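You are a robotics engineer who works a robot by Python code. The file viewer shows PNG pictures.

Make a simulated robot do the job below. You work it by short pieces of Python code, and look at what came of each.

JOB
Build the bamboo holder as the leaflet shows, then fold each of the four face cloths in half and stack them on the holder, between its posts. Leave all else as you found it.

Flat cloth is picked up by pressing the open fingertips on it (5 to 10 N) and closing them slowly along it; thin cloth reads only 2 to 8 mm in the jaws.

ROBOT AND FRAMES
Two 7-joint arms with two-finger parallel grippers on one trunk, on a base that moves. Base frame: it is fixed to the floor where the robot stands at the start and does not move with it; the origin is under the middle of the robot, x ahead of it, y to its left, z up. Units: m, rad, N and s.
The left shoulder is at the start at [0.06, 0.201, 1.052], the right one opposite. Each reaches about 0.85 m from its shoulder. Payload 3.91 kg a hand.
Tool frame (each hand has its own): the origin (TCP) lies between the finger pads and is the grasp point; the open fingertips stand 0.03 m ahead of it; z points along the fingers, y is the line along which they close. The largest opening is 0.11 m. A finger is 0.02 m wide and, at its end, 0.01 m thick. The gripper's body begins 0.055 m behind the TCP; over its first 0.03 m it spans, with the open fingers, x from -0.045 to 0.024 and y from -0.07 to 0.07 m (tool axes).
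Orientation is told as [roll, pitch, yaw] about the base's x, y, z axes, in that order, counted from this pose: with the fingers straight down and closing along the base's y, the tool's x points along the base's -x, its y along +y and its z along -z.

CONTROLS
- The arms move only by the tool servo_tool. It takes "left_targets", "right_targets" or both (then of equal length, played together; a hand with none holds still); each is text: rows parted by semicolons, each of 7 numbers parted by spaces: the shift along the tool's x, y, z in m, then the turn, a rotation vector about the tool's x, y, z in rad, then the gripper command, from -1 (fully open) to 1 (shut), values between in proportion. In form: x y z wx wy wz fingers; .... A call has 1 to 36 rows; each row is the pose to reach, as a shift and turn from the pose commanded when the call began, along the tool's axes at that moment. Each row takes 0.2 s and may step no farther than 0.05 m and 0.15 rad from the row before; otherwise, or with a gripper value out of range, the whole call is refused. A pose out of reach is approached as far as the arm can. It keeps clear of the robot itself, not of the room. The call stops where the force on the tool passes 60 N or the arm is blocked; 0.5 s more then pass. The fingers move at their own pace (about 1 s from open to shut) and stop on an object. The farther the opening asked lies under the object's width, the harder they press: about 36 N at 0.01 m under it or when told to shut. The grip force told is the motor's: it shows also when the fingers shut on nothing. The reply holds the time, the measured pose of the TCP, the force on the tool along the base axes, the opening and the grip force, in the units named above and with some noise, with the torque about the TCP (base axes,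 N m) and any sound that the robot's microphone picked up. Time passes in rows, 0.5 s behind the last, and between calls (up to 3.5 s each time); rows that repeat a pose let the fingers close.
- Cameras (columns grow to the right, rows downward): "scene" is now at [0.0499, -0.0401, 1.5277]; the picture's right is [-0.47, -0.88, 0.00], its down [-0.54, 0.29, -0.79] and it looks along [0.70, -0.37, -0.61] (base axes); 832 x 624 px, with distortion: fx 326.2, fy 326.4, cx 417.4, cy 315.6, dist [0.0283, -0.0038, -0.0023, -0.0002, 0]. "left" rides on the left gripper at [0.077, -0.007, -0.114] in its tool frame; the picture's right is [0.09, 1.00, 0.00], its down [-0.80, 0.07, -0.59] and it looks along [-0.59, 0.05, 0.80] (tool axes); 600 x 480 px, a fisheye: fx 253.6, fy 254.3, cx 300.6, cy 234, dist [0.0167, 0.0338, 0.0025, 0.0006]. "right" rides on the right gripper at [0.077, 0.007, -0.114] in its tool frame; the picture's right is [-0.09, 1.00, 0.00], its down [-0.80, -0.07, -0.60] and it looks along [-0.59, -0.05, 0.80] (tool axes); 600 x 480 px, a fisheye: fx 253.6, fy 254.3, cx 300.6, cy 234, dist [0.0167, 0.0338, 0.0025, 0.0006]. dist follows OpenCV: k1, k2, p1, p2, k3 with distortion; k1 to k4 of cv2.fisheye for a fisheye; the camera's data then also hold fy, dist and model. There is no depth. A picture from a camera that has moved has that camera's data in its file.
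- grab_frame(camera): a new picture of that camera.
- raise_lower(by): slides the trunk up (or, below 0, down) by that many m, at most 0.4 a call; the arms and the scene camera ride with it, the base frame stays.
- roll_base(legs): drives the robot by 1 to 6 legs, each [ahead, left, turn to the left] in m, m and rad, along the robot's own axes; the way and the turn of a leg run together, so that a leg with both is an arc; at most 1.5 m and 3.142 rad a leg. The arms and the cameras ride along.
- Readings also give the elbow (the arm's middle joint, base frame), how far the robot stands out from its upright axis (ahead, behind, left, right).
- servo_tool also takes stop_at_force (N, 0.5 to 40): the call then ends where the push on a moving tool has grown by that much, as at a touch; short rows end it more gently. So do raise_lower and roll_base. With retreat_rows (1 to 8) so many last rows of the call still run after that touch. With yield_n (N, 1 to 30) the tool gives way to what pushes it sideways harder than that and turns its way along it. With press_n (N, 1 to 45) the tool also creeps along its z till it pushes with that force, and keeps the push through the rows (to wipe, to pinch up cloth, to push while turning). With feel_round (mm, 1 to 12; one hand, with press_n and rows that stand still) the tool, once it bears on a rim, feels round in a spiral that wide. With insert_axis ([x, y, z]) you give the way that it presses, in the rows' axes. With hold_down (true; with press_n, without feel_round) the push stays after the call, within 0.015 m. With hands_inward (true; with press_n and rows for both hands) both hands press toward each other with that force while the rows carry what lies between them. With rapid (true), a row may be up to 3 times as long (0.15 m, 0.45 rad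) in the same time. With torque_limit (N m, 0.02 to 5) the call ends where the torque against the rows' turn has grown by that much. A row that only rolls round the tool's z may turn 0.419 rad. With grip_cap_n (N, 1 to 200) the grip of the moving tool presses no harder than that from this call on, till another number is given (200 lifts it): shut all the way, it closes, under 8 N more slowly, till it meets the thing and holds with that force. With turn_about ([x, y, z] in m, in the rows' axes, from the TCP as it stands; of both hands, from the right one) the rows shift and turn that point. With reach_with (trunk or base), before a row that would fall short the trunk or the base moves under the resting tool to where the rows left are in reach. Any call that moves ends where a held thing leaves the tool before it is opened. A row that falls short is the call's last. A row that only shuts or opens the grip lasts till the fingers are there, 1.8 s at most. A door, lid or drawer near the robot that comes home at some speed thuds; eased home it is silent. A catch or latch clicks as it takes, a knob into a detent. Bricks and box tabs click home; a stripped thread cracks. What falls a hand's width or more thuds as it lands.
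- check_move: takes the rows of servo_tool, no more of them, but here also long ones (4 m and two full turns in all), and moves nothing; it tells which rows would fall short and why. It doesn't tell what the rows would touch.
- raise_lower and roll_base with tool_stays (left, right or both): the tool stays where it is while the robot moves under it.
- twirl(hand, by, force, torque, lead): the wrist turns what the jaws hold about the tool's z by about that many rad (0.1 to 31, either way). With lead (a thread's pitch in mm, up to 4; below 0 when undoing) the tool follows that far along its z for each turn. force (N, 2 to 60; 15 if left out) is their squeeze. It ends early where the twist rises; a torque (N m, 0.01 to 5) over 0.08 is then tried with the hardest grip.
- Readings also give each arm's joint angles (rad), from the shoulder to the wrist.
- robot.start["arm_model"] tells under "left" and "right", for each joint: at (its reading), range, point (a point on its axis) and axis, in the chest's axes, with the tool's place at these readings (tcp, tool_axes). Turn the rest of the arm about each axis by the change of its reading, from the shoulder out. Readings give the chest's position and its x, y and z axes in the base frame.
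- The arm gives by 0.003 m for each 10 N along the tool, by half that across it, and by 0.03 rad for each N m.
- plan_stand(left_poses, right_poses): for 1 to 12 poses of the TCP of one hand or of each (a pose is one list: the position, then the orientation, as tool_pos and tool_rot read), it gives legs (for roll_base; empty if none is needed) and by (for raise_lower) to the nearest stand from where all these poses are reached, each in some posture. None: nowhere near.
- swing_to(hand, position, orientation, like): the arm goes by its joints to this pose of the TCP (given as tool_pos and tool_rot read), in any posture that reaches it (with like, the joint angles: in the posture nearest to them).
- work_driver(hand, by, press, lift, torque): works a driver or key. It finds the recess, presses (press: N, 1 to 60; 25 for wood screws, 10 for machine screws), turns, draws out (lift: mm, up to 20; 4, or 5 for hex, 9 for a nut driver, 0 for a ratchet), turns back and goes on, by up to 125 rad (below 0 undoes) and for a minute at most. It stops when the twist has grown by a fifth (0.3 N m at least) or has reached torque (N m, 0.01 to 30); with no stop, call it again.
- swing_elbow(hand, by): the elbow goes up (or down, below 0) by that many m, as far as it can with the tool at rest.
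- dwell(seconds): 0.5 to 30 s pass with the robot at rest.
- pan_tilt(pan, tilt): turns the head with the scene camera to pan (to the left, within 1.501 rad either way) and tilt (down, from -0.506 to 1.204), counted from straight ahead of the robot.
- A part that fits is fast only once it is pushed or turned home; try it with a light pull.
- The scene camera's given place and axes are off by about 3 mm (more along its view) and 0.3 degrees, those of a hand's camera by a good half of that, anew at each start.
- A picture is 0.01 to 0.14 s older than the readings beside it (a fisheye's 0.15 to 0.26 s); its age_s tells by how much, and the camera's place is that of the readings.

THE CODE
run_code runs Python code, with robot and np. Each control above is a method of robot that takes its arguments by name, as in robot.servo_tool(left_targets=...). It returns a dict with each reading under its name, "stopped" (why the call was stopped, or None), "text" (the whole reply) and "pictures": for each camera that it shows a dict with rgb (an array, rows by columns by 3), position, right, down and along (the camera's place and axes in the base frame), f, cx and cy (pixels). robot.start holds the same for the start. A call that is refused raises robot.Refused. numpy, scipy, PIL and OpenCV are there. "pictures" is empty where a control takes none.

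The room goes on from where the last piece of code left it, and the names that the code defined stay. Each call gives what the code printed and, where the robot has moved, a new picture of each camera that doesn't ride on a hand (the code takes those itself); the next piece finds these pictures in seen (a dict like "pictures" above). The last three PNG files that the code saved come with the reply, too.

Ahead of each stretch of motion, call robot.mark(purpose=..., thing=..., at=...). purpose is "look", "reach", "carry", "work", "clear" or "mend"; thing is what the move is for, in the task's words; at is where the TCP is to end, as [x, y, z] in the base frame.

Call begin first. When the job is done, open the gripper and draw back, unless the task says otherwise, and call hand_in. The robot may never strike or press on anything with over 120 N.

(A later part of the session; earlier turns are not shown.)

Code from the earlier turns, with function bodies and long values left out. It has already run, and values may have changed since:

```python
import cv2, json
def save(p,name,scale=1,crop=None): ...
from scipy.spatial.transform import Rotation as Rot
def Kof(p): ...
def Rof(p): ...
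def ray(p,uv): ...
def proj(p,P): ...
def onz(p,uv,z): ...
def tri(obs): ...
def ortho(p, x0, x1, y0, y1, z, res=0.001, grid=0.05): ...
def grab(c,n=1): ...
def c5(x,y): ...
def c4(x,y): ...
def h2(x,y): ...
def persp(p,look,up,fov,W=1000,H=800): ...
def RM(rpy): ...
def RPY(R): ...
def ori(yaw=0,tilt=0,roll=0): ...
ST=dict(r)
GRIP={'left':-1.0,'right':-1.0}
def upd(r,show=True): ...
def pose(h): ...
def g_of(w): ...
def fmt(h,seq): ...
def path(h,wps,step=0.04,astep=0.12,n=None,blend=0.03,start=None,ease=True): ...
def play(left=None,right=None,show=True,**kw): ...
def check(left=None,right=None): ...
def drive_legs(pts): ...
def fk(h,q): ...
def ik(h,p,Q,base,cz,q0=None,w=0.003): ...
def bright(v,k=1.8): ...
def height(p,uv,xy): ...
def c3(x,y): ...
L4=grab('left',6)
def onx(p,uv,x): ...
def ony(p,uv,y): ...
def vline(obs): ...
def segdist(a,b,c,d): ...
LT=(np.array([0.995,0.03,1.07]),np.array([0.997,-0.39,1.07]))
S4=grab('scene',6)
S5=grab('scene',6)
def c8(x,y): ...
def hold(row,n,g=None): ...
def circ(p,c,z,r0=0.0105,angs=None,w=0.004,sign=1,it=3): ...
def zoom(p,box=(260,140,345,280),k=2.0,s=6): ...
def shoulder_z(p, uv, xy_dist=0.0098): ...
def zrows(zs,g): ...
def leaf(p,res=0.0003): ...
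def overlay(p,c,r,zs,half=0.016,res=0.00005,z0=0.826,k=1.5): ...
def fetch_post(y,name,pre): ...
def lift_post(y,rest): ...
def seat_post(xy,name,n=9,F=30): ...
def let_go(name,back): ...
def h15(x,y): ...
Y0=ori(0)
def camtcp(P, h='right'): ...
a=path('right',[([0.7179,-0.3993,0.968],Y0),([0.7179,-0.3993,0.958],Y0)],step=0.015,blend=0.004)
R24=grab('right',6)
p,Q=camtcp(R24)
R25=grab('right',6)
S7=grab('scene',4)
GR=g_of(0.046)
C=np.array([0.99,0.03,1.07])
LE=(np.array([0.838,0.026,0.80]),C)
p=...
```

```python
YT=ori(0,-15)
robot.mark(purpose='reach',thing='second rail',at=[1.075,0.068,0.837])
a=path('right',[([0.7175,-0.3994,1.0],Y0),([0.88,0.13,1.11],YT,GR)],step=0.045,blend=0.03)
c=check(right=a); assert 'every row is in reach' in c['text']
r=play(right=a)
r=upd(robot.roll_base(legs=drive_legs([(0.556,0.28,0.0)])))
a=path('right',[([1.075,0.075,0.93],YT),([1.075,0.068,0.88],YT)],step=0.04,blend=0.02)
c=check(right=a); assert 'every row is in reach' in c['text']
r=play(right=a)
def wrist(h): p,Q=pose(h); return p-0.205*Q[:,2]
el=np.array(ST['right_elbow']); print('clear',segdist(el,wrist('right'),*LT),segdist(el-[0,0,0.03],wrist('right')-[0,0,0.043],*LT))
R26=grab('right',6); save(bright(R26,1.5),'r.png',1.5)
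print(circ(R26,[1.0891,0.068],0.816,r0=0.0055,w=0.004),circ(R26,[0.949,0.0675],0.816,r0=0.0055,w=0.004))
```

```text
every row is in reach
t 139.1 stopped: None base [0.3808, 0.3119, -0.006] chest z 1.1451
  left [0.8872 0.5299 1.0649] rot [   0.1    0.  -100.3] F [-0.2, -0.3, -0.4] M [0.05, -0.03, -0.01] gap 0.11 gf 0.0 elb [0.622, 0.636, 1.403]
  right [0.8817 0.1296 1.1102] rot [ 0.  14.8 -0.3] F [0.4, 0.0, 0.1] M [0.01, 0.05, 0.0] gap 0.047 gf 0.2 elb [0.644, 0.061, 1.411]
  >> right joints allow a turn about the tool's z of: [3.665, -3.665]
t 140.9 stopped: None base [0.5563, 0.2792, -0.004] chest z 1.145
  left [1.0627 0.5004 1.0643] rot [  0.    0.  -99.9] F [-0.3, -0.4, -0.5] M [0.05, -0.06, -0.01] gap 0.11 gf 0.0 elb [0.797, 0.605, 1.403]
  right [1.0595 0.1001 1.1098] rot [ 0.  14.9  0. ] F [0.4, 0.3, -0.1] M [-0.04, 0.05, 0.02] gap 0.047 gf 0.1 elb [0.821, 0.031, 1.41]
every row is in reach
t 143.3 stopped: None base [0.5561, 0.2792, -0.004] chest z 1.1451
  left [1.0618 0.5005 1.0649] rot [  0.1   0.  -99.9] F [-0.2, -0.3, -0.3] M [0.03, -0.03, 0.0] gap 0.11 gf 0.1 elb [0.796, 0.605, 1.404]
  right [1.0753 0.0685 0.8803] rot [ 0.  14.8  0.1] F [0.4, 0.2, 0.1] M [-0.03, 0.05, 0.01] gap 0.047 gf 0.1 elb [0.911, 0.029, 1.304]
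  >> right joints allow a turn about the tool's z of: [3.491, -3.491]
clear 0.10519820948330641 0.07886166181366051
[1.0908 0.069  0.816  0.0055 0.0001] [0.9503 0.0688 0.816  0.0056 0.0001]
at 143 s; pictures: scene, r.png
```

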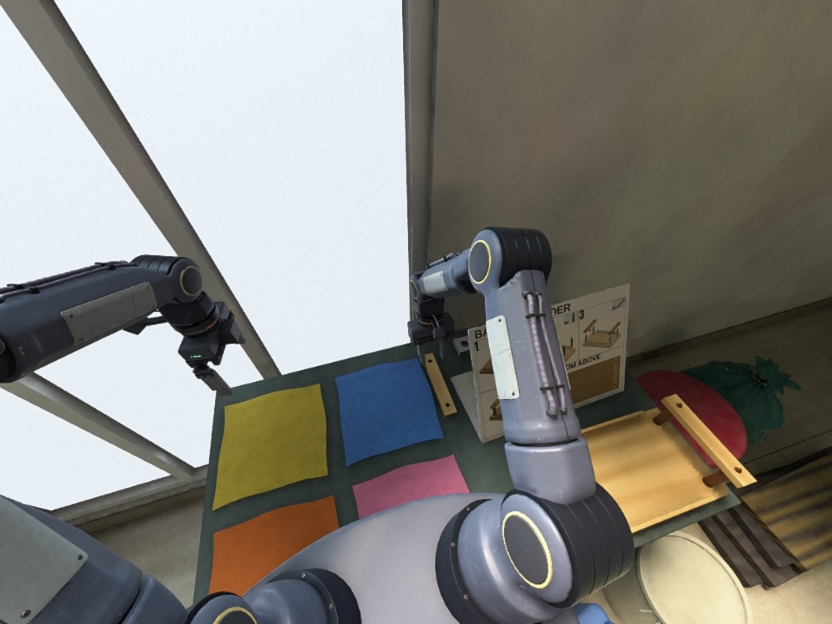

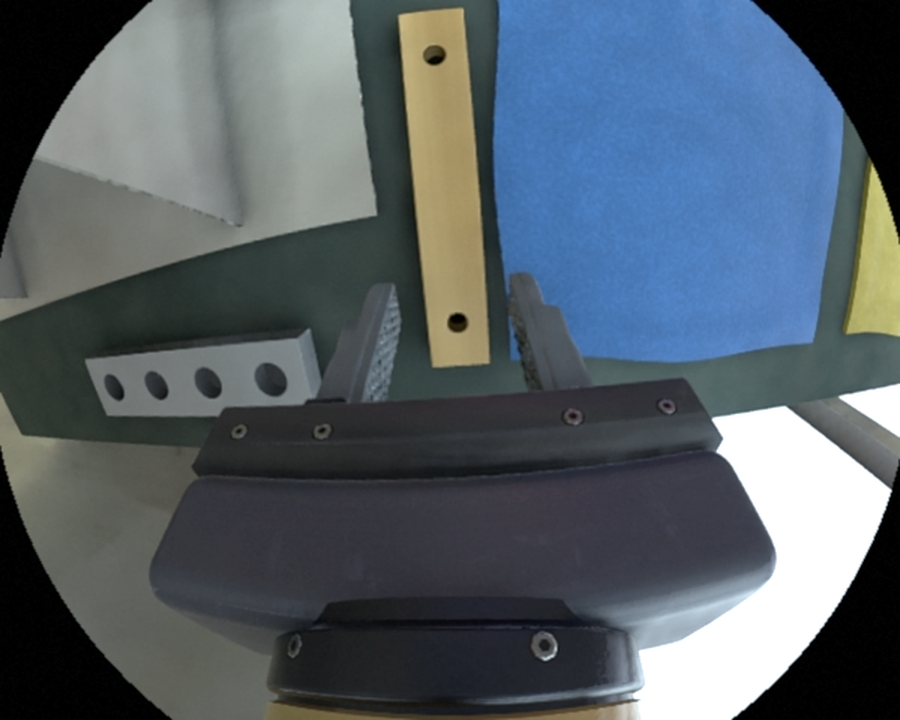

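```python
G2=g_of(0.042)
a=[(np.array([1.0765,0.0684,z]),YT,G2) for z in (0.865,0.849,0.840,0.8372,0.8372)]
a+=hold(a[-1],1,1.0)
r=play(right=a)
R27=grab('right',4)
p2,Q2=camtcp(R27)
hf=circ(R27,[1.0908,0.069],0.816,r0=0.0055,w=0.003); hn=circ(R27,[0.9503,0.0688],0.816,r0=0.0055,w=0.003)
HF_T,HN_T=(hf[:3]-p2)@Q2,(hn[:3]-p2)@Q2; print(hf,hn,HF_T,HN_T)
assert 0.028<r['right_finger_gap']<0.034
robot.mark(purpose='carry',thing='second rail, onto the left pair of posts',at=[0.741,-0.072,0.934])
p=pose('right')[0]
a=path('right',[([p[0],p[1],0.862],YT)],n=3,ease=False)
a+=path('right',[([1.076,0.09,0.92],YT),([1.05,0.16,1.01],YT)],start=a[-1],step=0.04,blend=0.025)
c=check(right=a); assert 'every row is in reach' in c['text']
r=play(right=a)
R28=grab('right',4); save(np.hstack([bright(R27,1.5)['rgb'],bright(R28,1.5)['rgb']]),'a.png',1.2)
```

```text
t 145.2 stopped: None base [0.5561, 0.2792, -0.004] chest z 1.1451
  left [1.0619 0.5004 1.0649] rot [  0.1   0.  -99.9] F [-0.1, -0.2, -0.3] M [0.02, -0.02, 0.0] gap 0.11 gf 0.0 elb [0.796, 0.605, 1.404]
  right [1.0767 0.0686 0.8376] rot [-0.1 15.2  0.1] F [0.4, 0.2, 0.0] M [-0.03, 0.02, 0.02] gap 0.031 gf 35.9 elb [0.927, 0.031, 1.273]
  >> right joints allow a turn about the tool's z of: [3.491, -3.491]
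[1.0907 0.0694 0.816  0.0056 0.0001] [0.9501 0.069  0.816  0.0056 0.0001] [-0.0195  0.0008  0.0183] [0.1162 0.0006 0.0554]
every row is in reach
t 148.2 stopped: None base [0.5561, 0.2792, -0.004] chest z 1.1451
  left [1.0618 0.5006 1.0649] rot [  0.1   0.  -99.9] F [-0.2, -0.2, -0.3] M [0.02, -0.03, 0.0] gap 0.11 gf 0.0 elb [0.796, 0.605, 1.404]
  right [1.0498 0.159  1.0093] rot [-0.1 15.2  0.1] F [0.2, 0.0, -0.7] M [-0.01, 0.0, 0.0] gap 0.031 gf 35.5 elb [0.859, 0.063, 1.381]
  >> right joints allow a turn about the tool's z of: [3.491, -3.84]
at 148 s; pictures: scene, a.png
```

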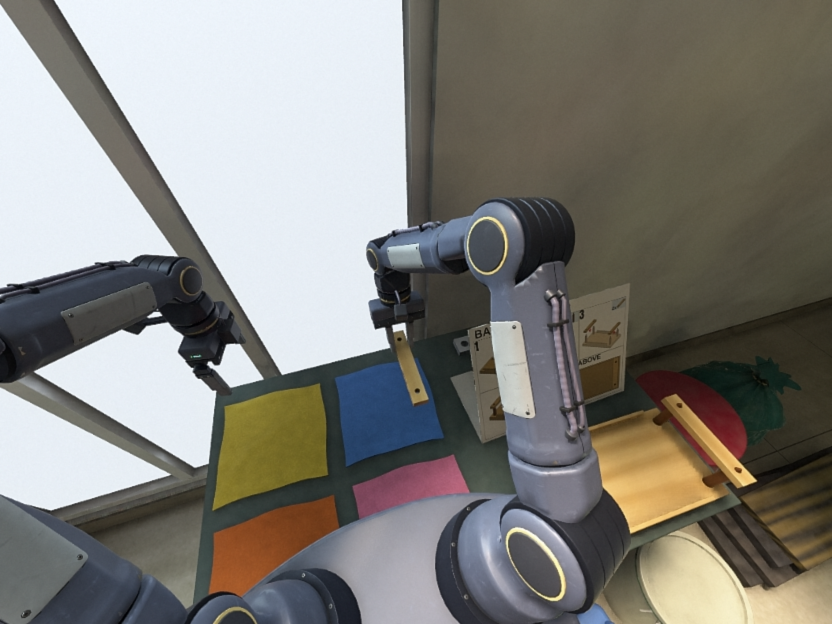

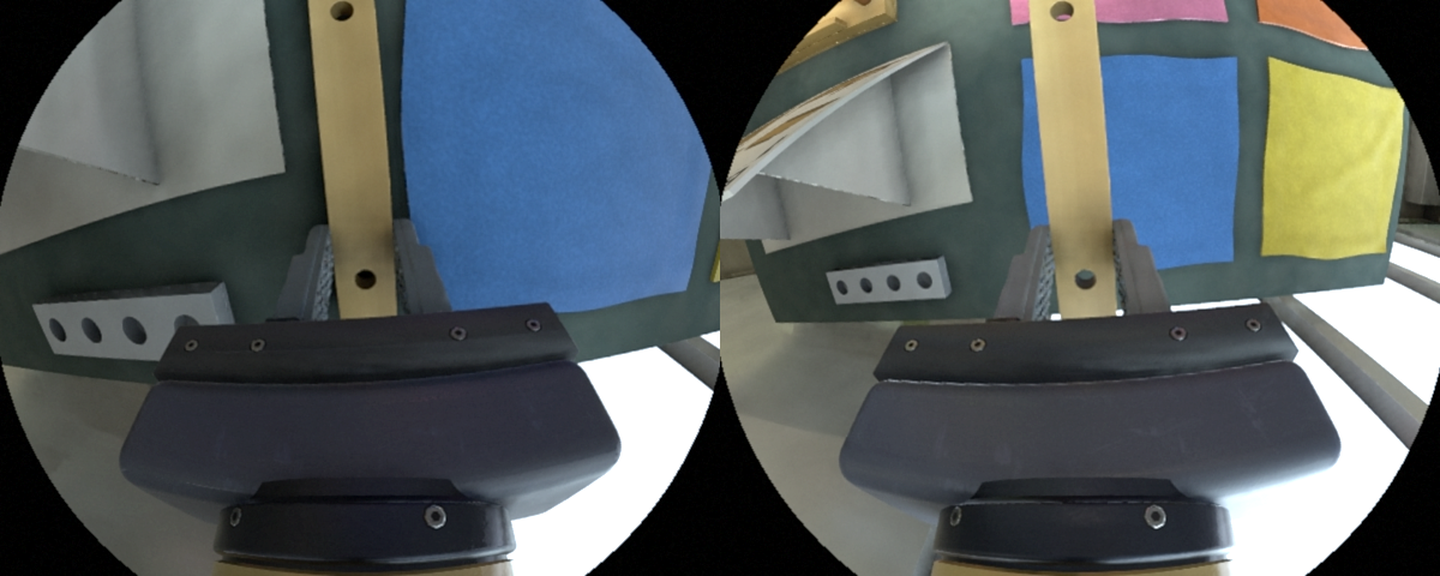

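```python
r=upd(robot.roll_base(legs=drive_legs([(0.29,0.26,0.0)])))
a=path('right',[([0.7425,-0.005,0.985],YT)],step=0.04)
c=check(right=a); assert 'every row is in reach' in c['text']
r=play(right=a)
R29=grab('right',8); save(R29,'r.png',1.5)
save(np.hstack([ortho(bright(R29,1.3),x-0.025,x+0.025,-0.097,-0.047,0.918,0.0001,0.01) for x in (0.616,0.756)]),'a.png')
```

```text
t 150.5 stopped: None base [0.2943, 0.2597, 0.006] chest z 1.1451
  left [0.7948 0.4826 1.0653] rot [  0.1   0.  -99.7] F [0.0, -0.4, -0.3] M [0.05, -0.01, 0.0] gap 0.11 gf 0.0 elb [0.529, 0.587, 1.404]
  right [0.7836 0.141  1.0102] rot [ 0.  14.9  0. ] F [0.5, 0.1, -0.7] M [-0.03, 0.04, 0.01] gap 0.031 gf 36.4 elb [0.593, 0.044, 1.382]
every row is in reach
t 151.9 stopped: None base [0.2945, 0.2597, 0.006] chest z 1.1451
  left [0.7954 0.4822 1.065 ] rot [  0.1   0.1 -99.7] F [-0.1, -0.2, -0.4] M [0.03, -0.02, 0.0] gap 0.11 gf 0.0 elb [0.53, 0.586, 1.403]
  right [ 0.743  -0.0052  0.9848] rot [ 0.1 14.9  0.1] F [0.5, 0.4, -0.8] M [-0.04, 0.04, 0.01] gap 0.031 gf 36.0 elb [0.564, -0.026, 1.395]
  >> right joints allow a turn about the tool's z of: [4.014, -3.491]
at 152 s; pictures: scene, r.png, a.png
```

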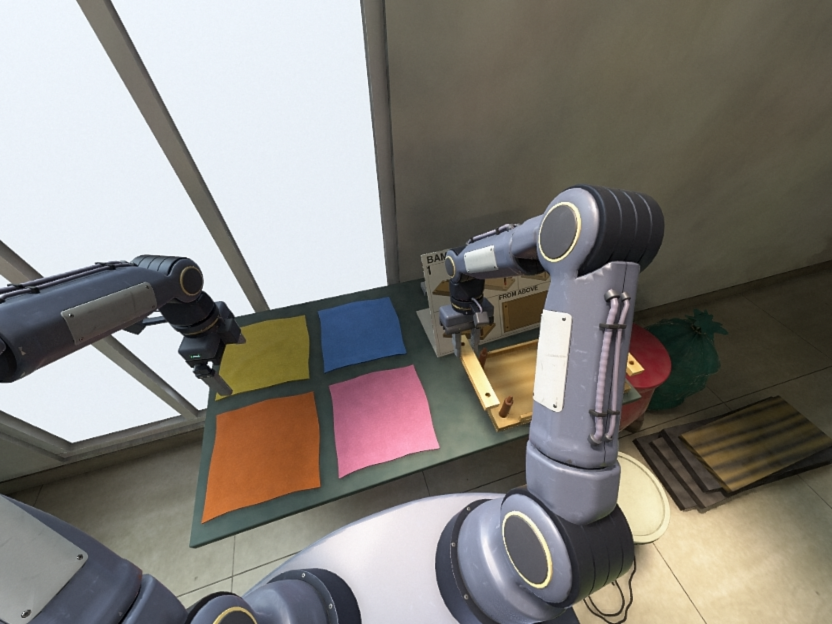

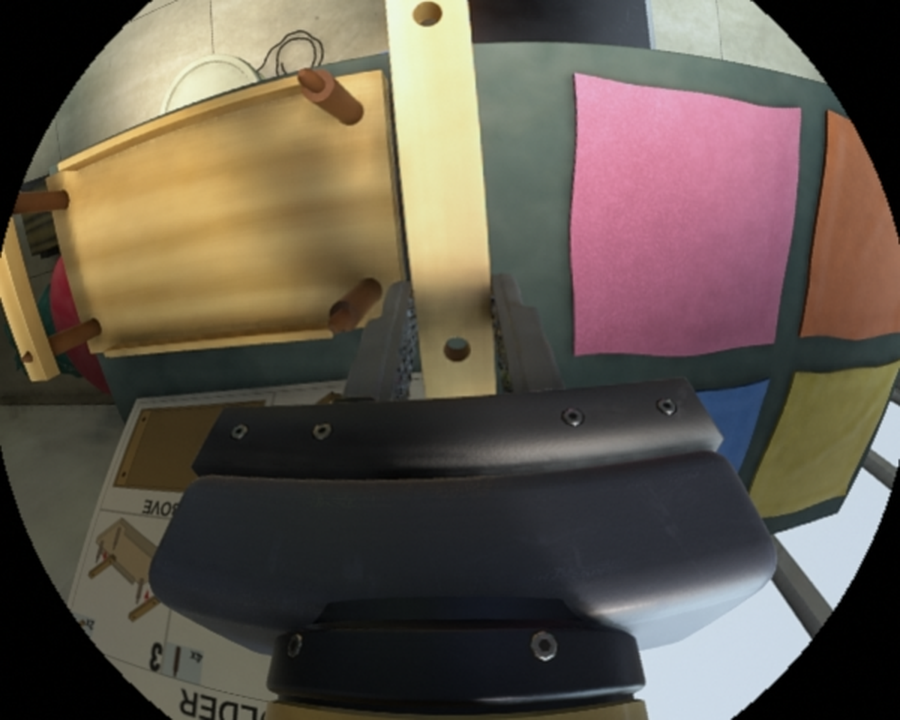

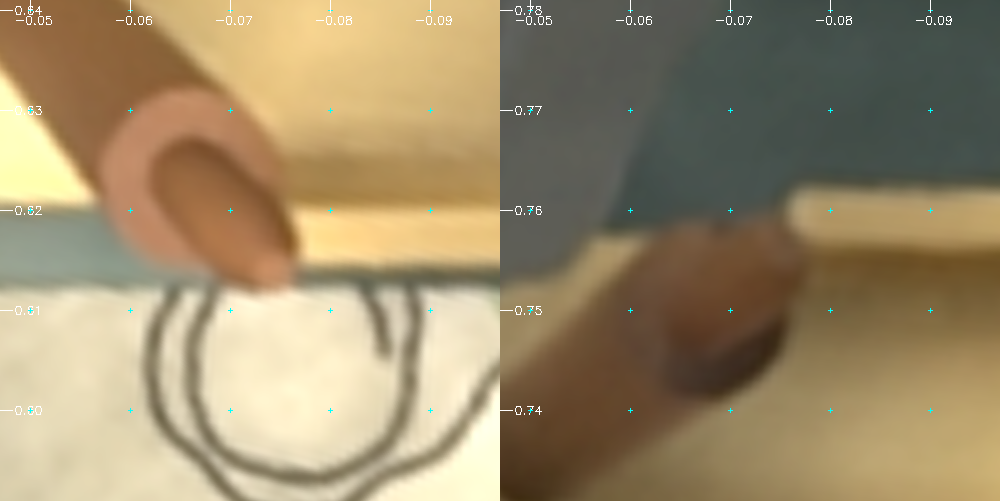

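```python
YL=ori(-0.55,-15.1)
mid=np.array([0.6852,-0.0737]); off=YL@(HF_T+HN_T)/2
T=np.r_[mid-off[:2],0.9605]; print(T,YL@HF_T,YL@HN_T)
a=path('right',[(T+[0,0,0.012],YL),(T,YL)],step=0.02,blend=0.006)
r=play(right=a)
R30=grab('right',8); p,Q=camtcp(R30); print('holes',p+Q@HN_T,p+Q@HF_T)
save(np.hstack([ortho(bright(R30,1.3),x-0.025,x+0.025,-0.097,-0.047,0.918,0.0001,0.01) for x in (0.616,0.756)]),'a.png')
S8=grab('scene',4); save(bright(S8,1.2),'b.png',8,(450,310,560,440))
```

```text
[ 0.7415 -0.075   0.9605] [ 0.014   0.0006 -0.0228] [-0.1266  0.0019 -0.0233]
t 154.1 stopped: None base [0.2945, 0.2597, 0.006] chest z 1.1451
  left [0.7954 0.482  1.065 ] rot [  0.1   0.1 -99.8] F [-0.1, -0.3, -0.3] M [0.03, -0.03, -0.01] gap 0.11 gf 0.0 elb [0.53, 0.586, 1.403]
  right [ 0.7417 -0.0746  0.961 ] rot [ 0.1 15.  -0.4] F [0.4, 0.1, -0.6] M [-0.02, 0.02, 0.01] gap 0.031 gf 36.2 elb [0.57, -0.0539, 1.378]
  >> right joints allow a turn about the tool's z of: [4.014, -3.316]
holes [ 0.615  -0.073   0.9388] [ 0.7557 -0.0739  0.9395]
at 154 s; pictures: scene, a.png, b.png
```

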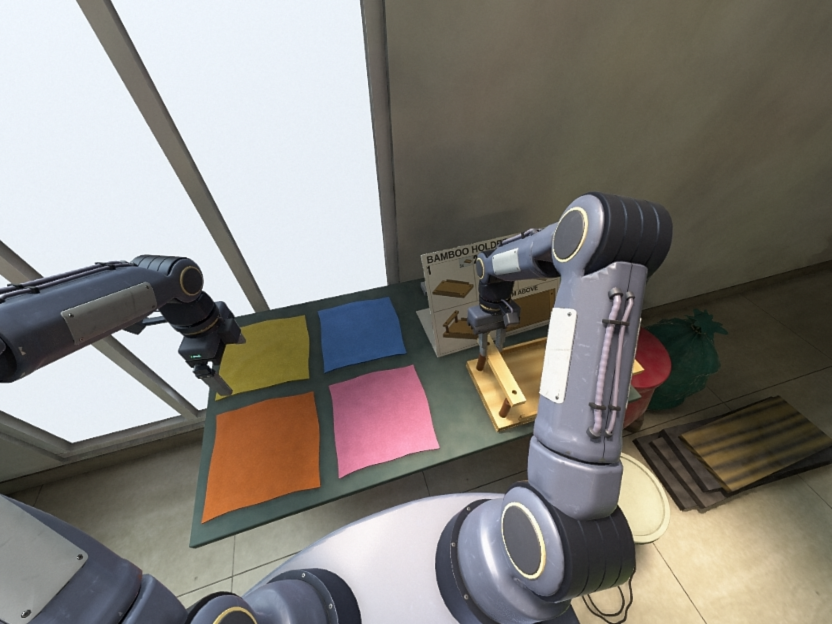

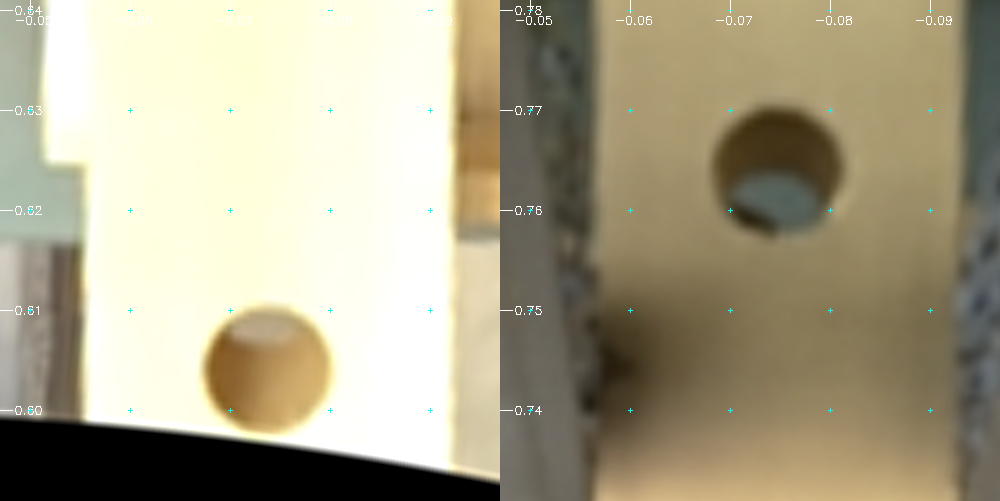

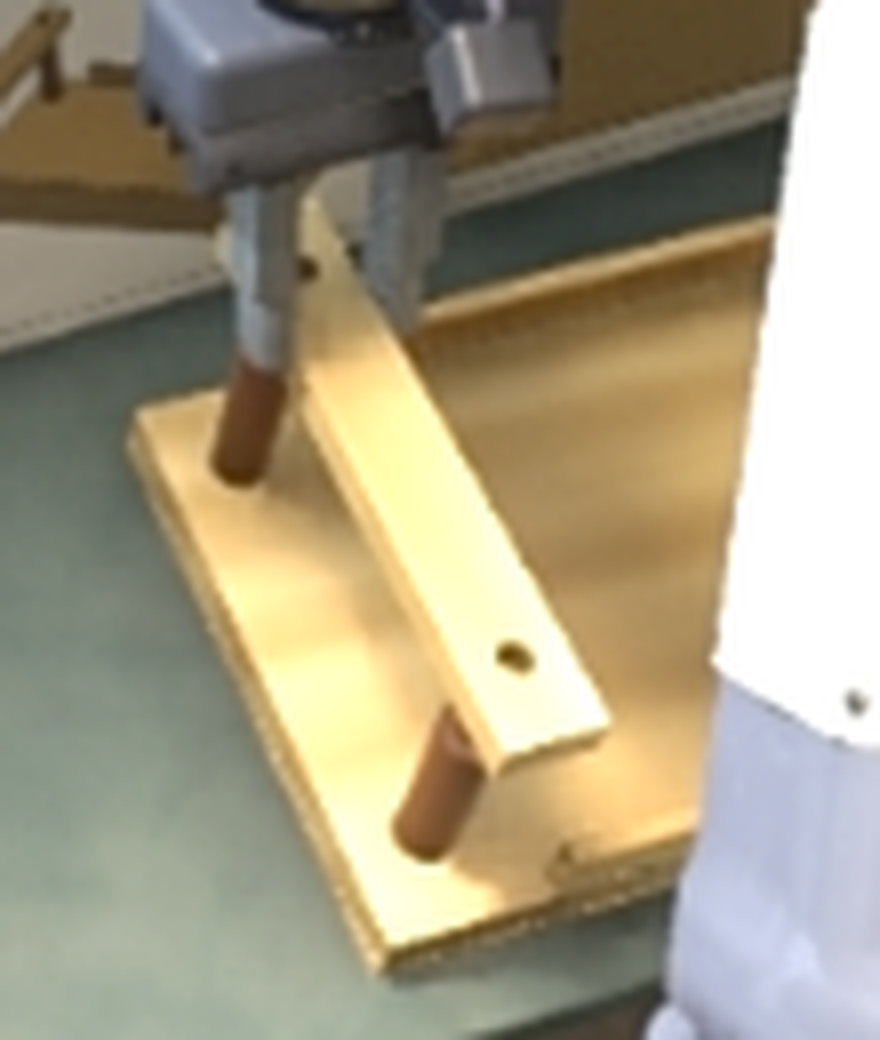

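```python
robot.mark(purpose='work',thing='second rail, pressed home on the left posts',at=[0.7415,-0.075,0.933])
ax=(pose('right')[1].T@[0,0,-1.]).tolist(); print(ax)
r=upd(robot.servo_tool(right_targets=zrows([0]*12,1),press_n=24,insert_axis=ax))
R31=grab('right',6); save(R31,'r.png',1.5)
S9=grab('scene',4); save(bright(S9,1.2),'b.png',8,(450,310,560,440))
```

```text
[-0.259012816398972, -0.0019317464813567932, 0.9658719528470656]
t 156.8 stopped: None base [0.2945, 0.2597, 0.006] chest z 1.1451
  left [0.7951 0.4829 1.0647] rot [  0.1   0.  -99.8] F [-0.1, -0.2, -0.5] M [0.01, -0.01, -0.01] gap 0.11 gf 0.1 elb [0.531, 0.586, 1.403]
  right [ 0.7427 -0.0737  0.9331] rot [ 0.2 15.2 -0.4] F [-0.2, 0.7, 23.0] M [0.15, 0.24, -0.01] gap 0.031 gf 36.0 elb [0.585, -0.056, 1.362]
  >> right joints allow a turn about the tool's z of: [4.014, -3.316]
at 157 s; pictures: scene, r.png, b.png
```

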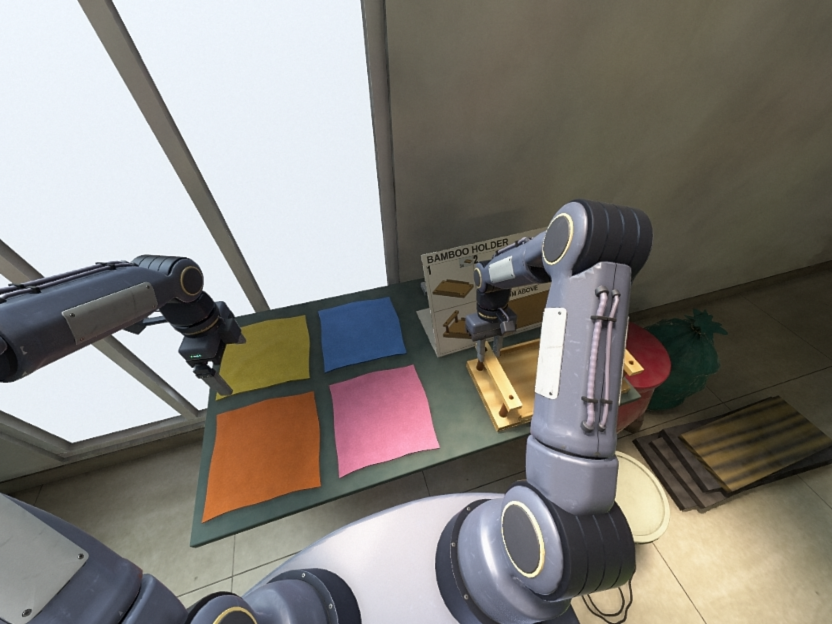

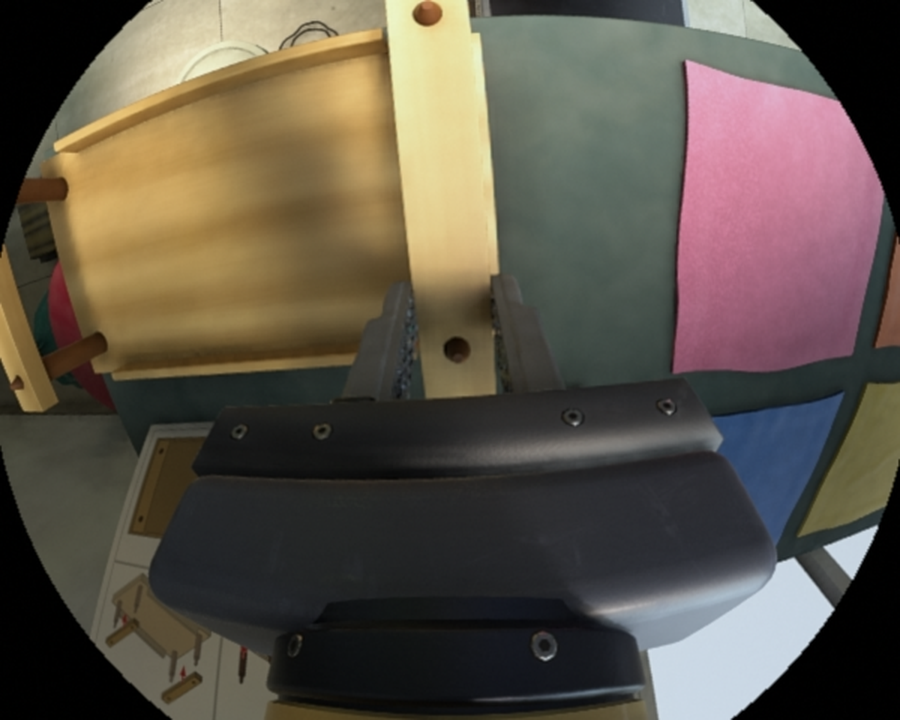

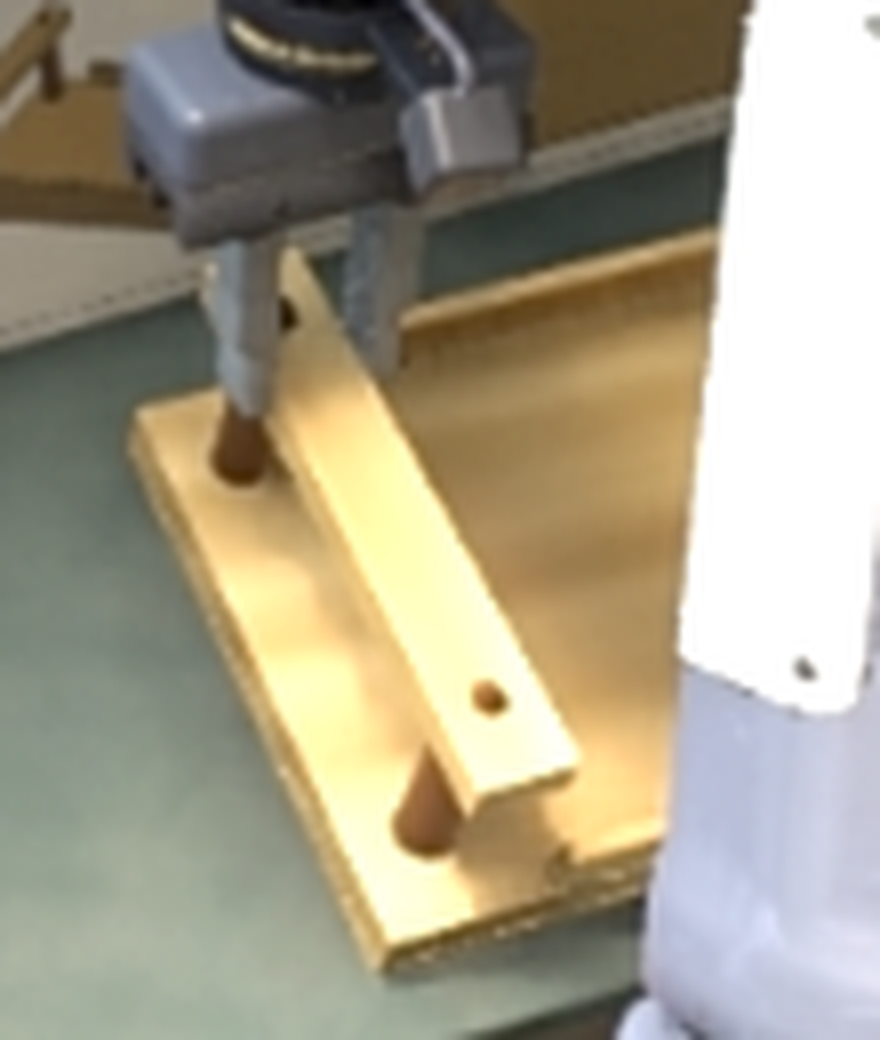

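```python
robot.mark(purpose='clear',thing='second rail',at=[0.742,-0.074,0.99])
b=-0.008*np.array(ax)
upd(robot.servo_tool(right_targets='%.5f %.5f %.5f 0 0 0 1; %.5f %.5f %.5f 0 0 0 %.3f'%(*b,*b,g_of(0.05)))); GRIP['right']=g_of(0.05)
HUES={'pink':(160,175),'orange':(5,16),'blue':(100,115),'yellow':(22,36)}
def outline(p,name,box,z=0.803,res=0.001):
    im=ortho(p,*box,z,res,0); h=cv2.cvtColor(im,cv2.COLOR_RGB2HSV)
    lo,hi=HUES[name]; m=((h[...,0]>=lo)&(h[...,0]<=hi)&(h[...,1]>(45 if name=='pink' else 100))&(h[...,2]>50)).astype(np.uint8)
    m=cv2.morphologyEx(m,cv2.MORPH_OPEN,np.ones((3,3),np.uint8))
    cs,_=cv2.findContours(m,cv2.RETR_EXTERNAL,cv2.CHAIN_APPROX_NONE); c=max(cs,key=cv2.contourArea)[:,0].astype(float)
    P=np.c_[box[1]-c[:,1]*res,box[3]-c[:,0]*res]
    cor={k:P[np.argmax(P@d)] for k,d in dict(FL=(1,1),FR=(1,-1),NR=(-1,-1),NL=(-1,1)).items()}
    return P,cor
BOX={'pink':(0.57,0.87,0.07,0.37),'orange':(0.57,0.87,0.36,0.66),'blue':(0.86,1.17,0.07,0.37),'yellow':(0.86,1.17,0.36,0.66)}
L5=grab('left',6)
for nm,ps in dict(pink=[R29,S9,S4],orange=[L5,L4,S9,S4],blue=[S5,S9],yellow=[L4,S5,R28]).items():
    for P_ in ps:
        P,cor=outline(P_,nm,BOX[nm]); print(nm,{k:v.round(3).tolist() for k,v in cor.items()},'mid',np.mean(list(cor.values()),0).round(4),'ext',P.min(0).round(3),P.max(0).round(3))
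save(ortho(S9,0.55,1.2,0.0,0.68,0.803,0.0007,0.05),'a.png')
```

```text
t 157.8 stopped: None base [0.2945, 0.2597, 0.006] chest z 1.145
  left [0.7954 0.4819 1.0654] rot [  0.1   0.1 -99.8] F [0.0, 0.0, -0.3] M [0.0, -0.01, -0.01] gap 0.11 gf 0.1 elb [0.529, 0.586, 1.404]
  right [ 0.7411 -0.0742  0.9325] rot [-0.2 15.4 -0.5] F [0.3, 0.0, 0.2] M [-0.01, 0.04, 0.0] gap 0.05 gf 0.0 elb [0.585, -0.054, 1.363]
  >> right joints allow a turn about the tool's z of: [4.014, -3.316]
pink {'FL': [0.836, 0.334], 'FR': [0.831, 0.095], 'NR': [0.591, 0.102], 'NL': [0.596, 0.343]} mid [0.7135 0.2185] ext [0.59 0.09] [0.842 0.343]
pink {'FL': [0.842, 0.336], 'FR': [0.835, 0.096], 'NR': [0.594, 0.104], 'NL': [0.598, 0.344]} mid [0.7172 0.22  ] ext [0.592 0.092] [0.848 0.345]
pink {'FL': [0.841, 0.336], 'FR': [0.836, 0.096], 'NR': [0.593, 0.105], 'NL': [0.598, 0.344]} mid [0.717  0.2202] ext [0.592 0.091] [0.848 0.344]
orange {'FL': [0.837, 0.617], 'FR': [0.829, 0.377], 'NR': [0.59, 0.396], 'NL': [0.596, 0.624]} mid [0.713  0.5035] ext [0.59  0.373] [0.843 0.625]
orange {'FL': [0.837, 0.617], 'FR': [0.831, 0.377], 'NR': [0.639, 0.383], 'NL': [0.594, 0.624]} mid [0.7252 0.5002] ext [0.594 0.372] [0.843 0.625]
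orange {'FL': [0.839, 0.619], 'FR': [0.833, 0.38], 'NR': [0.591, 0.386], 'NL': [0.596, 0.625]} mid [0.7148 0.5025] ext [0.59  0.374] [0.847 0.626]
orange {'FL': [0.84, 0.618], 'FR': [0.832, 0.379], 'NR': [0.59, 0.387], 'NL': [0.595, 0.624]} mid [0.7143 0.502 ] ext [0.59  0.373] [0.847 0.626]
blue {'FL': [1.127, 0.335], 'FR': [1.121, 0.097], 'NR': [0.876, 0.105], 'NL': [0.882, 0.344]} mid [1.0015 0.2202] ext [0.876 0.092] [1.134 0.345]
blue {'FL': [1.13, 0.334], 'FR': [1.127, 0.102], 'NR': [0.881, 0.104], 'NL': [0.884, 0.344]} mid [1.0055 0.221 ] ext [0.879 0.091] [1.138 0.346]
yellow {'FL': [1.127, 0.616], 'FR': [1.117, 0.379], 'NR': [0.876, 0.387], 'NL': [0.882, 0.625]} mid [1.0005 0.5018] ext [0.876 0.373] [1.13  0.625]
yellow {'FL': [1.127, 0.618], 'FR': [1.119, 0.383], 'NR': [0.878, 0.386], 'NL': [0.88, 0.624]} mid [1.001  0.5028] ext [0.876 0.374] [1.131 0.627]
yellow {'FL': [1.12, 0.618], 'FR': [1.115, 0.378], 'NR': [0.876, 0.385], 'NL': [0.891, 0.617]} mid [1.0005 0.4995] ext [0.874 0.373] [1.126 0.621]
at 158 s; pictures: scene, a.png
```

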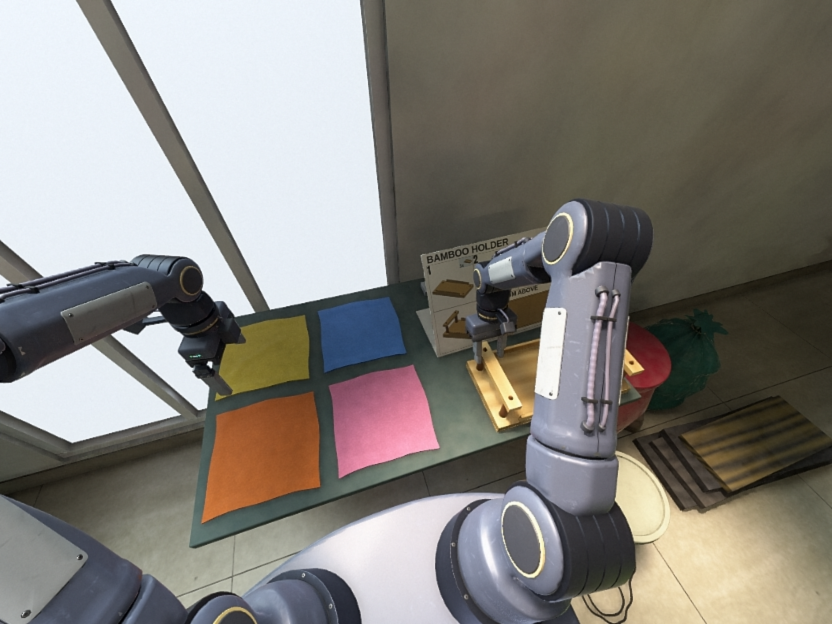

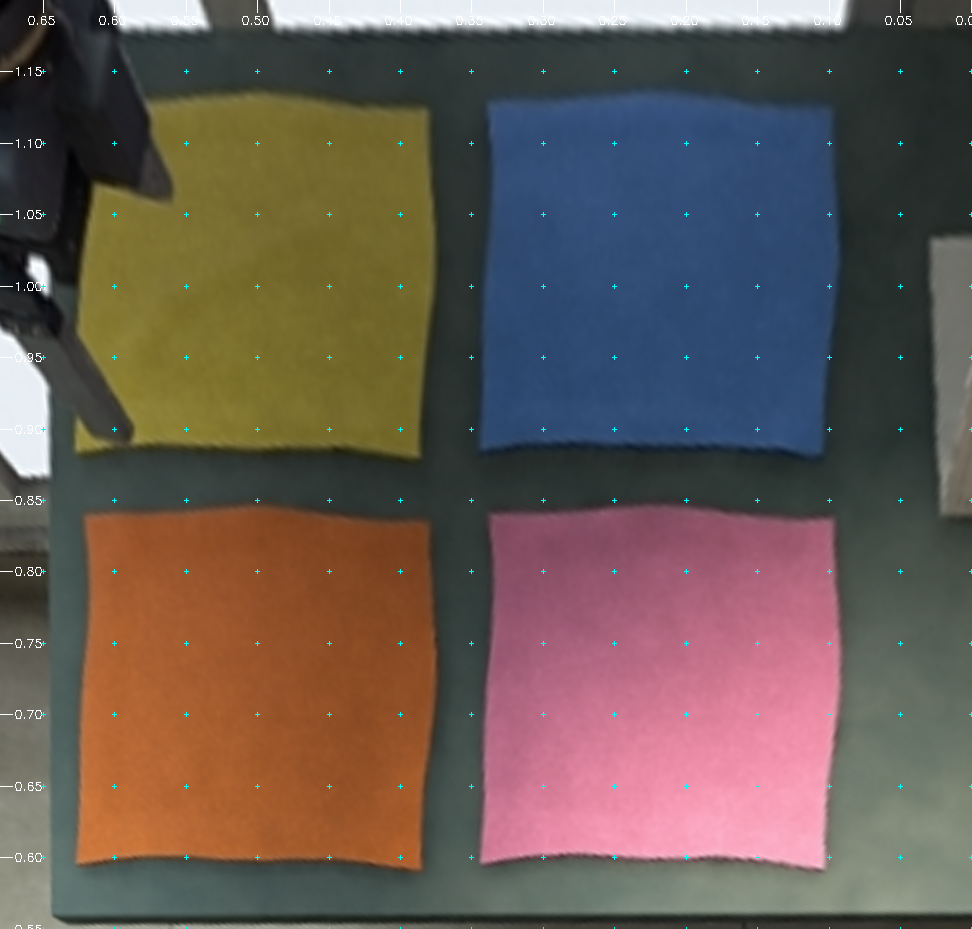

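```python
def pair(c,ang=0.0,half=0.085,tilt=0.0):
    """fingertip-midpoint c; ang = turn of the pair about z (deg); tilt = wrists lean toward -x (deg). returns TCP poses (left,right)"""
    Rz=Rot.from_euler('z',np.radians(ang)).as_matrix(); Ry=Rot.from_euler('y',-np.radians(tilt)).as_matrix(); out=[]
    for s,yw in ((1,-90),(-1,90)):
        Q=Rz@Ry@ori(yw); out.append((np.array(c)+Rz@[0,s*half,0]-0.03*Q[:,2],Q))
    return out
for base in ([0.42,0.275,np.radians(-45)],[0.42,0.27,np.radians(-35)],[0.44,0.27,np.radians(-40)]):
    ql=qr=None; print(base)
    for c,t in [([0.80,-0.236,0.97],0),([0.74,-0.236,0.90],20),([0.645,-0.236,0.838],45)]:
        (pl,Ql),(pr,Qr)=pair(c,0,0.085,t)
        ql,e1,el1,w1=ik('left',pl,Ql,base,1.145,q0=[-0.6,0.9,0,1.0,-0.3,1.0,0.5] if ql is None else ql)
        qr,e2,el2,w2=ik('right',pr,Qr,base,1.145,q0=[0.2,0.9,0.1,1.0,-0.4,1.0,-1.9] if qr is None else qr)
        print('  L',ql.round(2),'%.4f'%e1,el1.round(2),' R',qr.round(2),'%.4f'%e2,el2.round(2),'forearms %.3f'%segdist(el1,w1,el2,w2))
GP=g_of(0.046)
CP=np.array([0.7145,0.216])
(pl,Ql),(pr,Qr)=pair([*CP,0.807],-1.2)
up=np.array([0,0,1.])
sr=path('right',[([0.745,-0.074,0.985],YL),(pr+[0,0,0.13],ori(75),GP),(pr+0.04*up,Qr)],step=0.04,astep=0.14,blend=0.02)
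sl=path('left',[(pl+0.12*up,Ql,GP),(pl+0.04*up,Ql)],n=len(sr))
for dz in (0.022,0.009,0.002,0.0): sl.append((pl+dz*up,Ql,GP)); sr.append((pr+dz*up,Qr,GP))
c=check(left=sl,right=sr); assert 'every row is in reach' in c['text']
robot.mark(purpose='reach',thing='pink face cloth, its middle line',at=pr.tolist())
r=play(left=sl,right=sr)
L6=grab('left',3);R32=grab('right',3); save(np.hstack([L6['rgb'],R32['rgb']]),'a.png',1.3)
```

```text
[0.42, 0.275, np.float64(-0.7853981633974483)]
  L [-0.41  1.12  0.07  1.04 -0.41  1.17 -0.14] 0.0000 [0.76 0.13 1.33]  R [-0.08  1.29  0.11  0.46 -0.46  1.45 -2.18] 0.0002 [ 0.55 -0.14  1.24] forearms 0.140
  L [-0.73  1.25 -0.15  1.23 -0.61  0.94  0.28] 0.0000 [0.66 0.09 1.32]  R [ 0.24  1.01  0.23  1.22 -0.41  0.7  -2.25] 0.0001 [ 0.43 -0.19  1.29] forearms 0.155
  L [-1.11  1.64 -0.29  1.06 -0.71  1.12  0.7 ] 0.0000 [0.51 0.06 1.23]  R [ 0.98  1.15  0.74  1.56 -0.48  0.31 -2.73] 0.0001 [ 0.24 -0.23  1.19] forearms 0.163
[0.42, 0.27, np.float64(-0.6108652381980153)]
  L [-0.55  1.27  0.1   0.83 -0.4   1.27 -0.2 ] 0.0001 [0.74 0.14 1.3 ]  R [ 0.11  1.05  0.1   0.83 -0.46  1.28 -2.11] 0.0000 [ 0.54 -0.17  1.29] forearms 0.148
  L [-0.84  1.36 -0.1   1.08 -0.59  1.    0.19] 0.0000 [0.65 0.11 1.3 ]  R [ 0.45  0.86  0.24  1.4  -0.4   0.61 -2.25] 0.0001 [ 0.44 -0.21  1.31] forearms 0.158
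  L [-1.22  1.7  -0.26  0.93 -0.7   1.15  0.62] 0.0000 [0.5  0.08 1.21]  R [ 1.27  1.09  0.82  1.68 -0.49  0.27 -2.76] 0.0001 [ 0.24 -0.24  1.19] forearms 0.165
[0.44, 0.27, np.float64(-0.6981317007977318)]
  L [-0.51  1.18  0.09  1.   -0.41  1.19 -0.13] 0.0000 [0.76 0.14 1.32]  R [ 0.05  1.08  0.11  0.81 -0.47  1.29 -2.12] 0.0000 [ 0.54 -0.16  1.29] forearms 0.147
  L [-0.82  1.3  -0.11  1.18 -0.6   0.97  0.28] 0.0000 [0.67 0.1  1.31]  R [ 0.38  0.9   0.25  1.39 -0.42  0.63 -2.26] 0.0001 [ 0.44 -0.21  1.31] forearms 0.158
  L [-1.19  1.68 -0.25  0.98 -0.7   1.16  0.67] 0.0000 [0.52 0.07 1.22]  R [ 1.18  1.11  0.8   1.66 -0.5   0.3  -2.77] 0.0001 [ 0.24 -0.24  1.19] forearms 0.163
every row is in reach
t 161.9 stopped: None base [0.2945, 0.2597, 0.006] chest z 1.1451
  left [0.7163 0.3012 0.8367] rot [  0.    0.  -91.1] F [-0.1, -0.3, -0.2] M [0.03, -0.01, 0.0] gap 0.0459 gf 0.0 elb [0.643, 0.437, 1.315]
  right [0.7136 0.1312 0.8369] rot [-0.2  0.  88.8] F [0.3, 0.2, 0.1] M [-0.04, 0.04, 0.0] gap 0.047 gf 0.1 elb [0.634, 0.032, 1.329]
  >> left joints allow a turn about the tool's z of: [2.793, -5.061]
  >> right joints allow a turn about the tool's z of: [5.411, -2.618]
at 162 s; pictures: scene, a.png
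```

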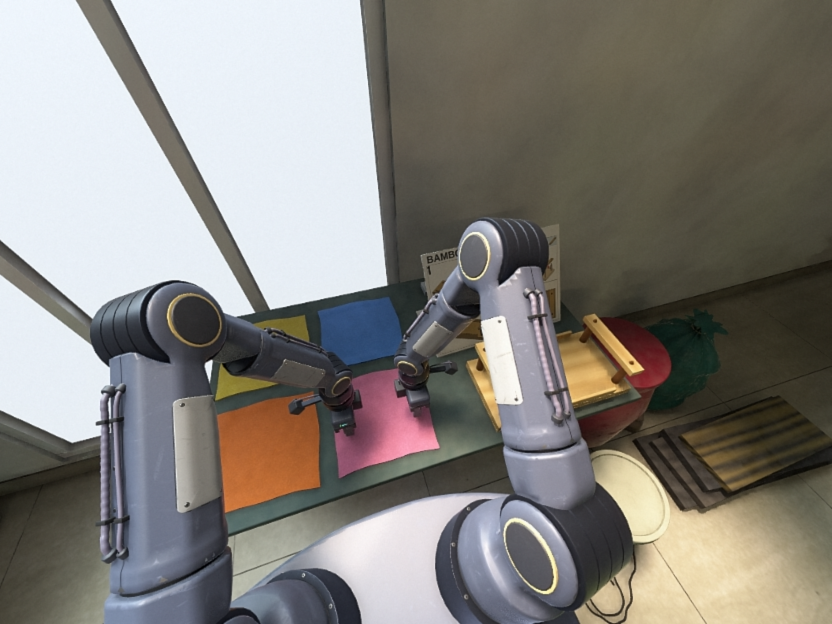

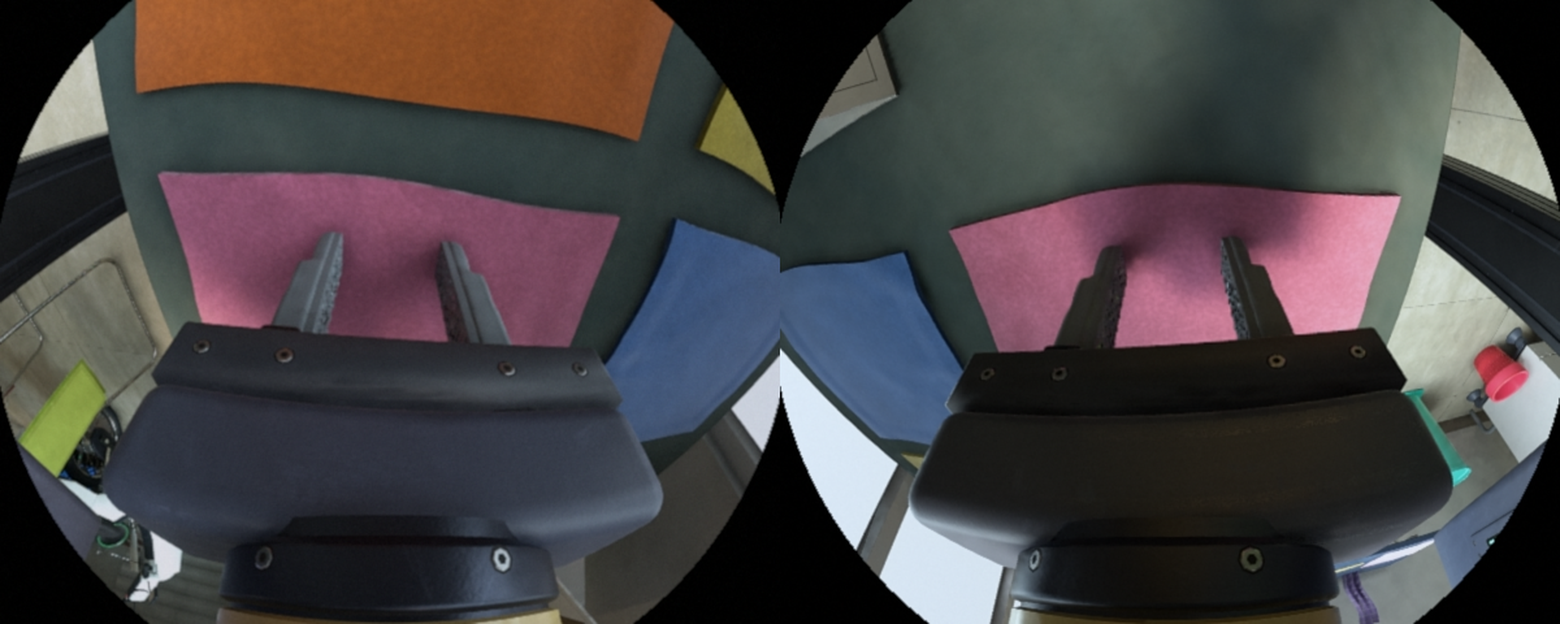

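```python
def h13(x,y): return ((x+.5)/1.3-.5,(y+.5)/1.3-.5)
a=onz(L6,[h13(160,172),h13(620,216)],0.803); b=onz(R32,[h13(949-780,231),h13(1400-780,196)],0.803); print(a,a.mean(0),b,b.mean(0))
def pinch(F=7,w0=0.046,pre=5):
    gs=[g_of(w0)]*pre+[g_of(w) for w in np.arange(w0-0.005,0.0115,-0.0048)]+[1.0,1.0]
    t='; '.join('0 0 0 0 0 0 %.3f'%g for g in gs)
    r=upd(robot.servo_tool(left_targets=t,right_targets=t,press_n=F)); GRIP['left']=GRIP['right']=1.0
    return r
robot.mark(purpose='work',thing='pink face cloth, pinched on its middle line',at=[0.7136,0.131,0.832])
r=pinch()
L7=grab('left',3);R33=grab('right',3); save(np.hstack([L7['rgb'],R33['rgb']]),'a.png',1.3)
save(grab('scene',3),'b.png',6,(300,340,470,500))
```

```text
[[0.5956 0.3452 0.803 ]
 [0.8385 0.3386 0.803 ]] [0.717  0.3419 0.803 ] [[0.8344 0.1006 0.803 ]
 [0.5889 0.1062 0.803 ]] [0.7117 0.1034 0.803 ]
t 165.8 stopped: stopped in row 9 (left hand): the held thing left the tool; the commanded pose is now the measured one base [0.2945, 0.2597, 0.006] chest z 1.1449
  left [0.7172 0.3005 0.8351] rot [  0.    0.  -91.1] F [0.1, -0.1, 1.2] M [-0.01, -0.06, 0.0] gap 0.025 gf 0.7 elb [0.644, 0.437, 1.313]
  right [0.7143 0.1314 0.8345] rot [-0.2 -0.2 88.7] F [0.4, 0.2, 1.6] M [-0.05, 0.0, 0.0] gap 0.0254 gf 1.0 elb [0.636, 0.032, 1.327]
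  >> left joints allow a turn about the tool's z of: [2.793, -5.061]
  >> right joints allow a turn about the tool's z of: [5.411, -2.618]
  >> stopped in row 9 (left hand): the held thing left the tool; the commanded pose is now the measured one
at 166 s; pictures: scene, a.png, b.png
```

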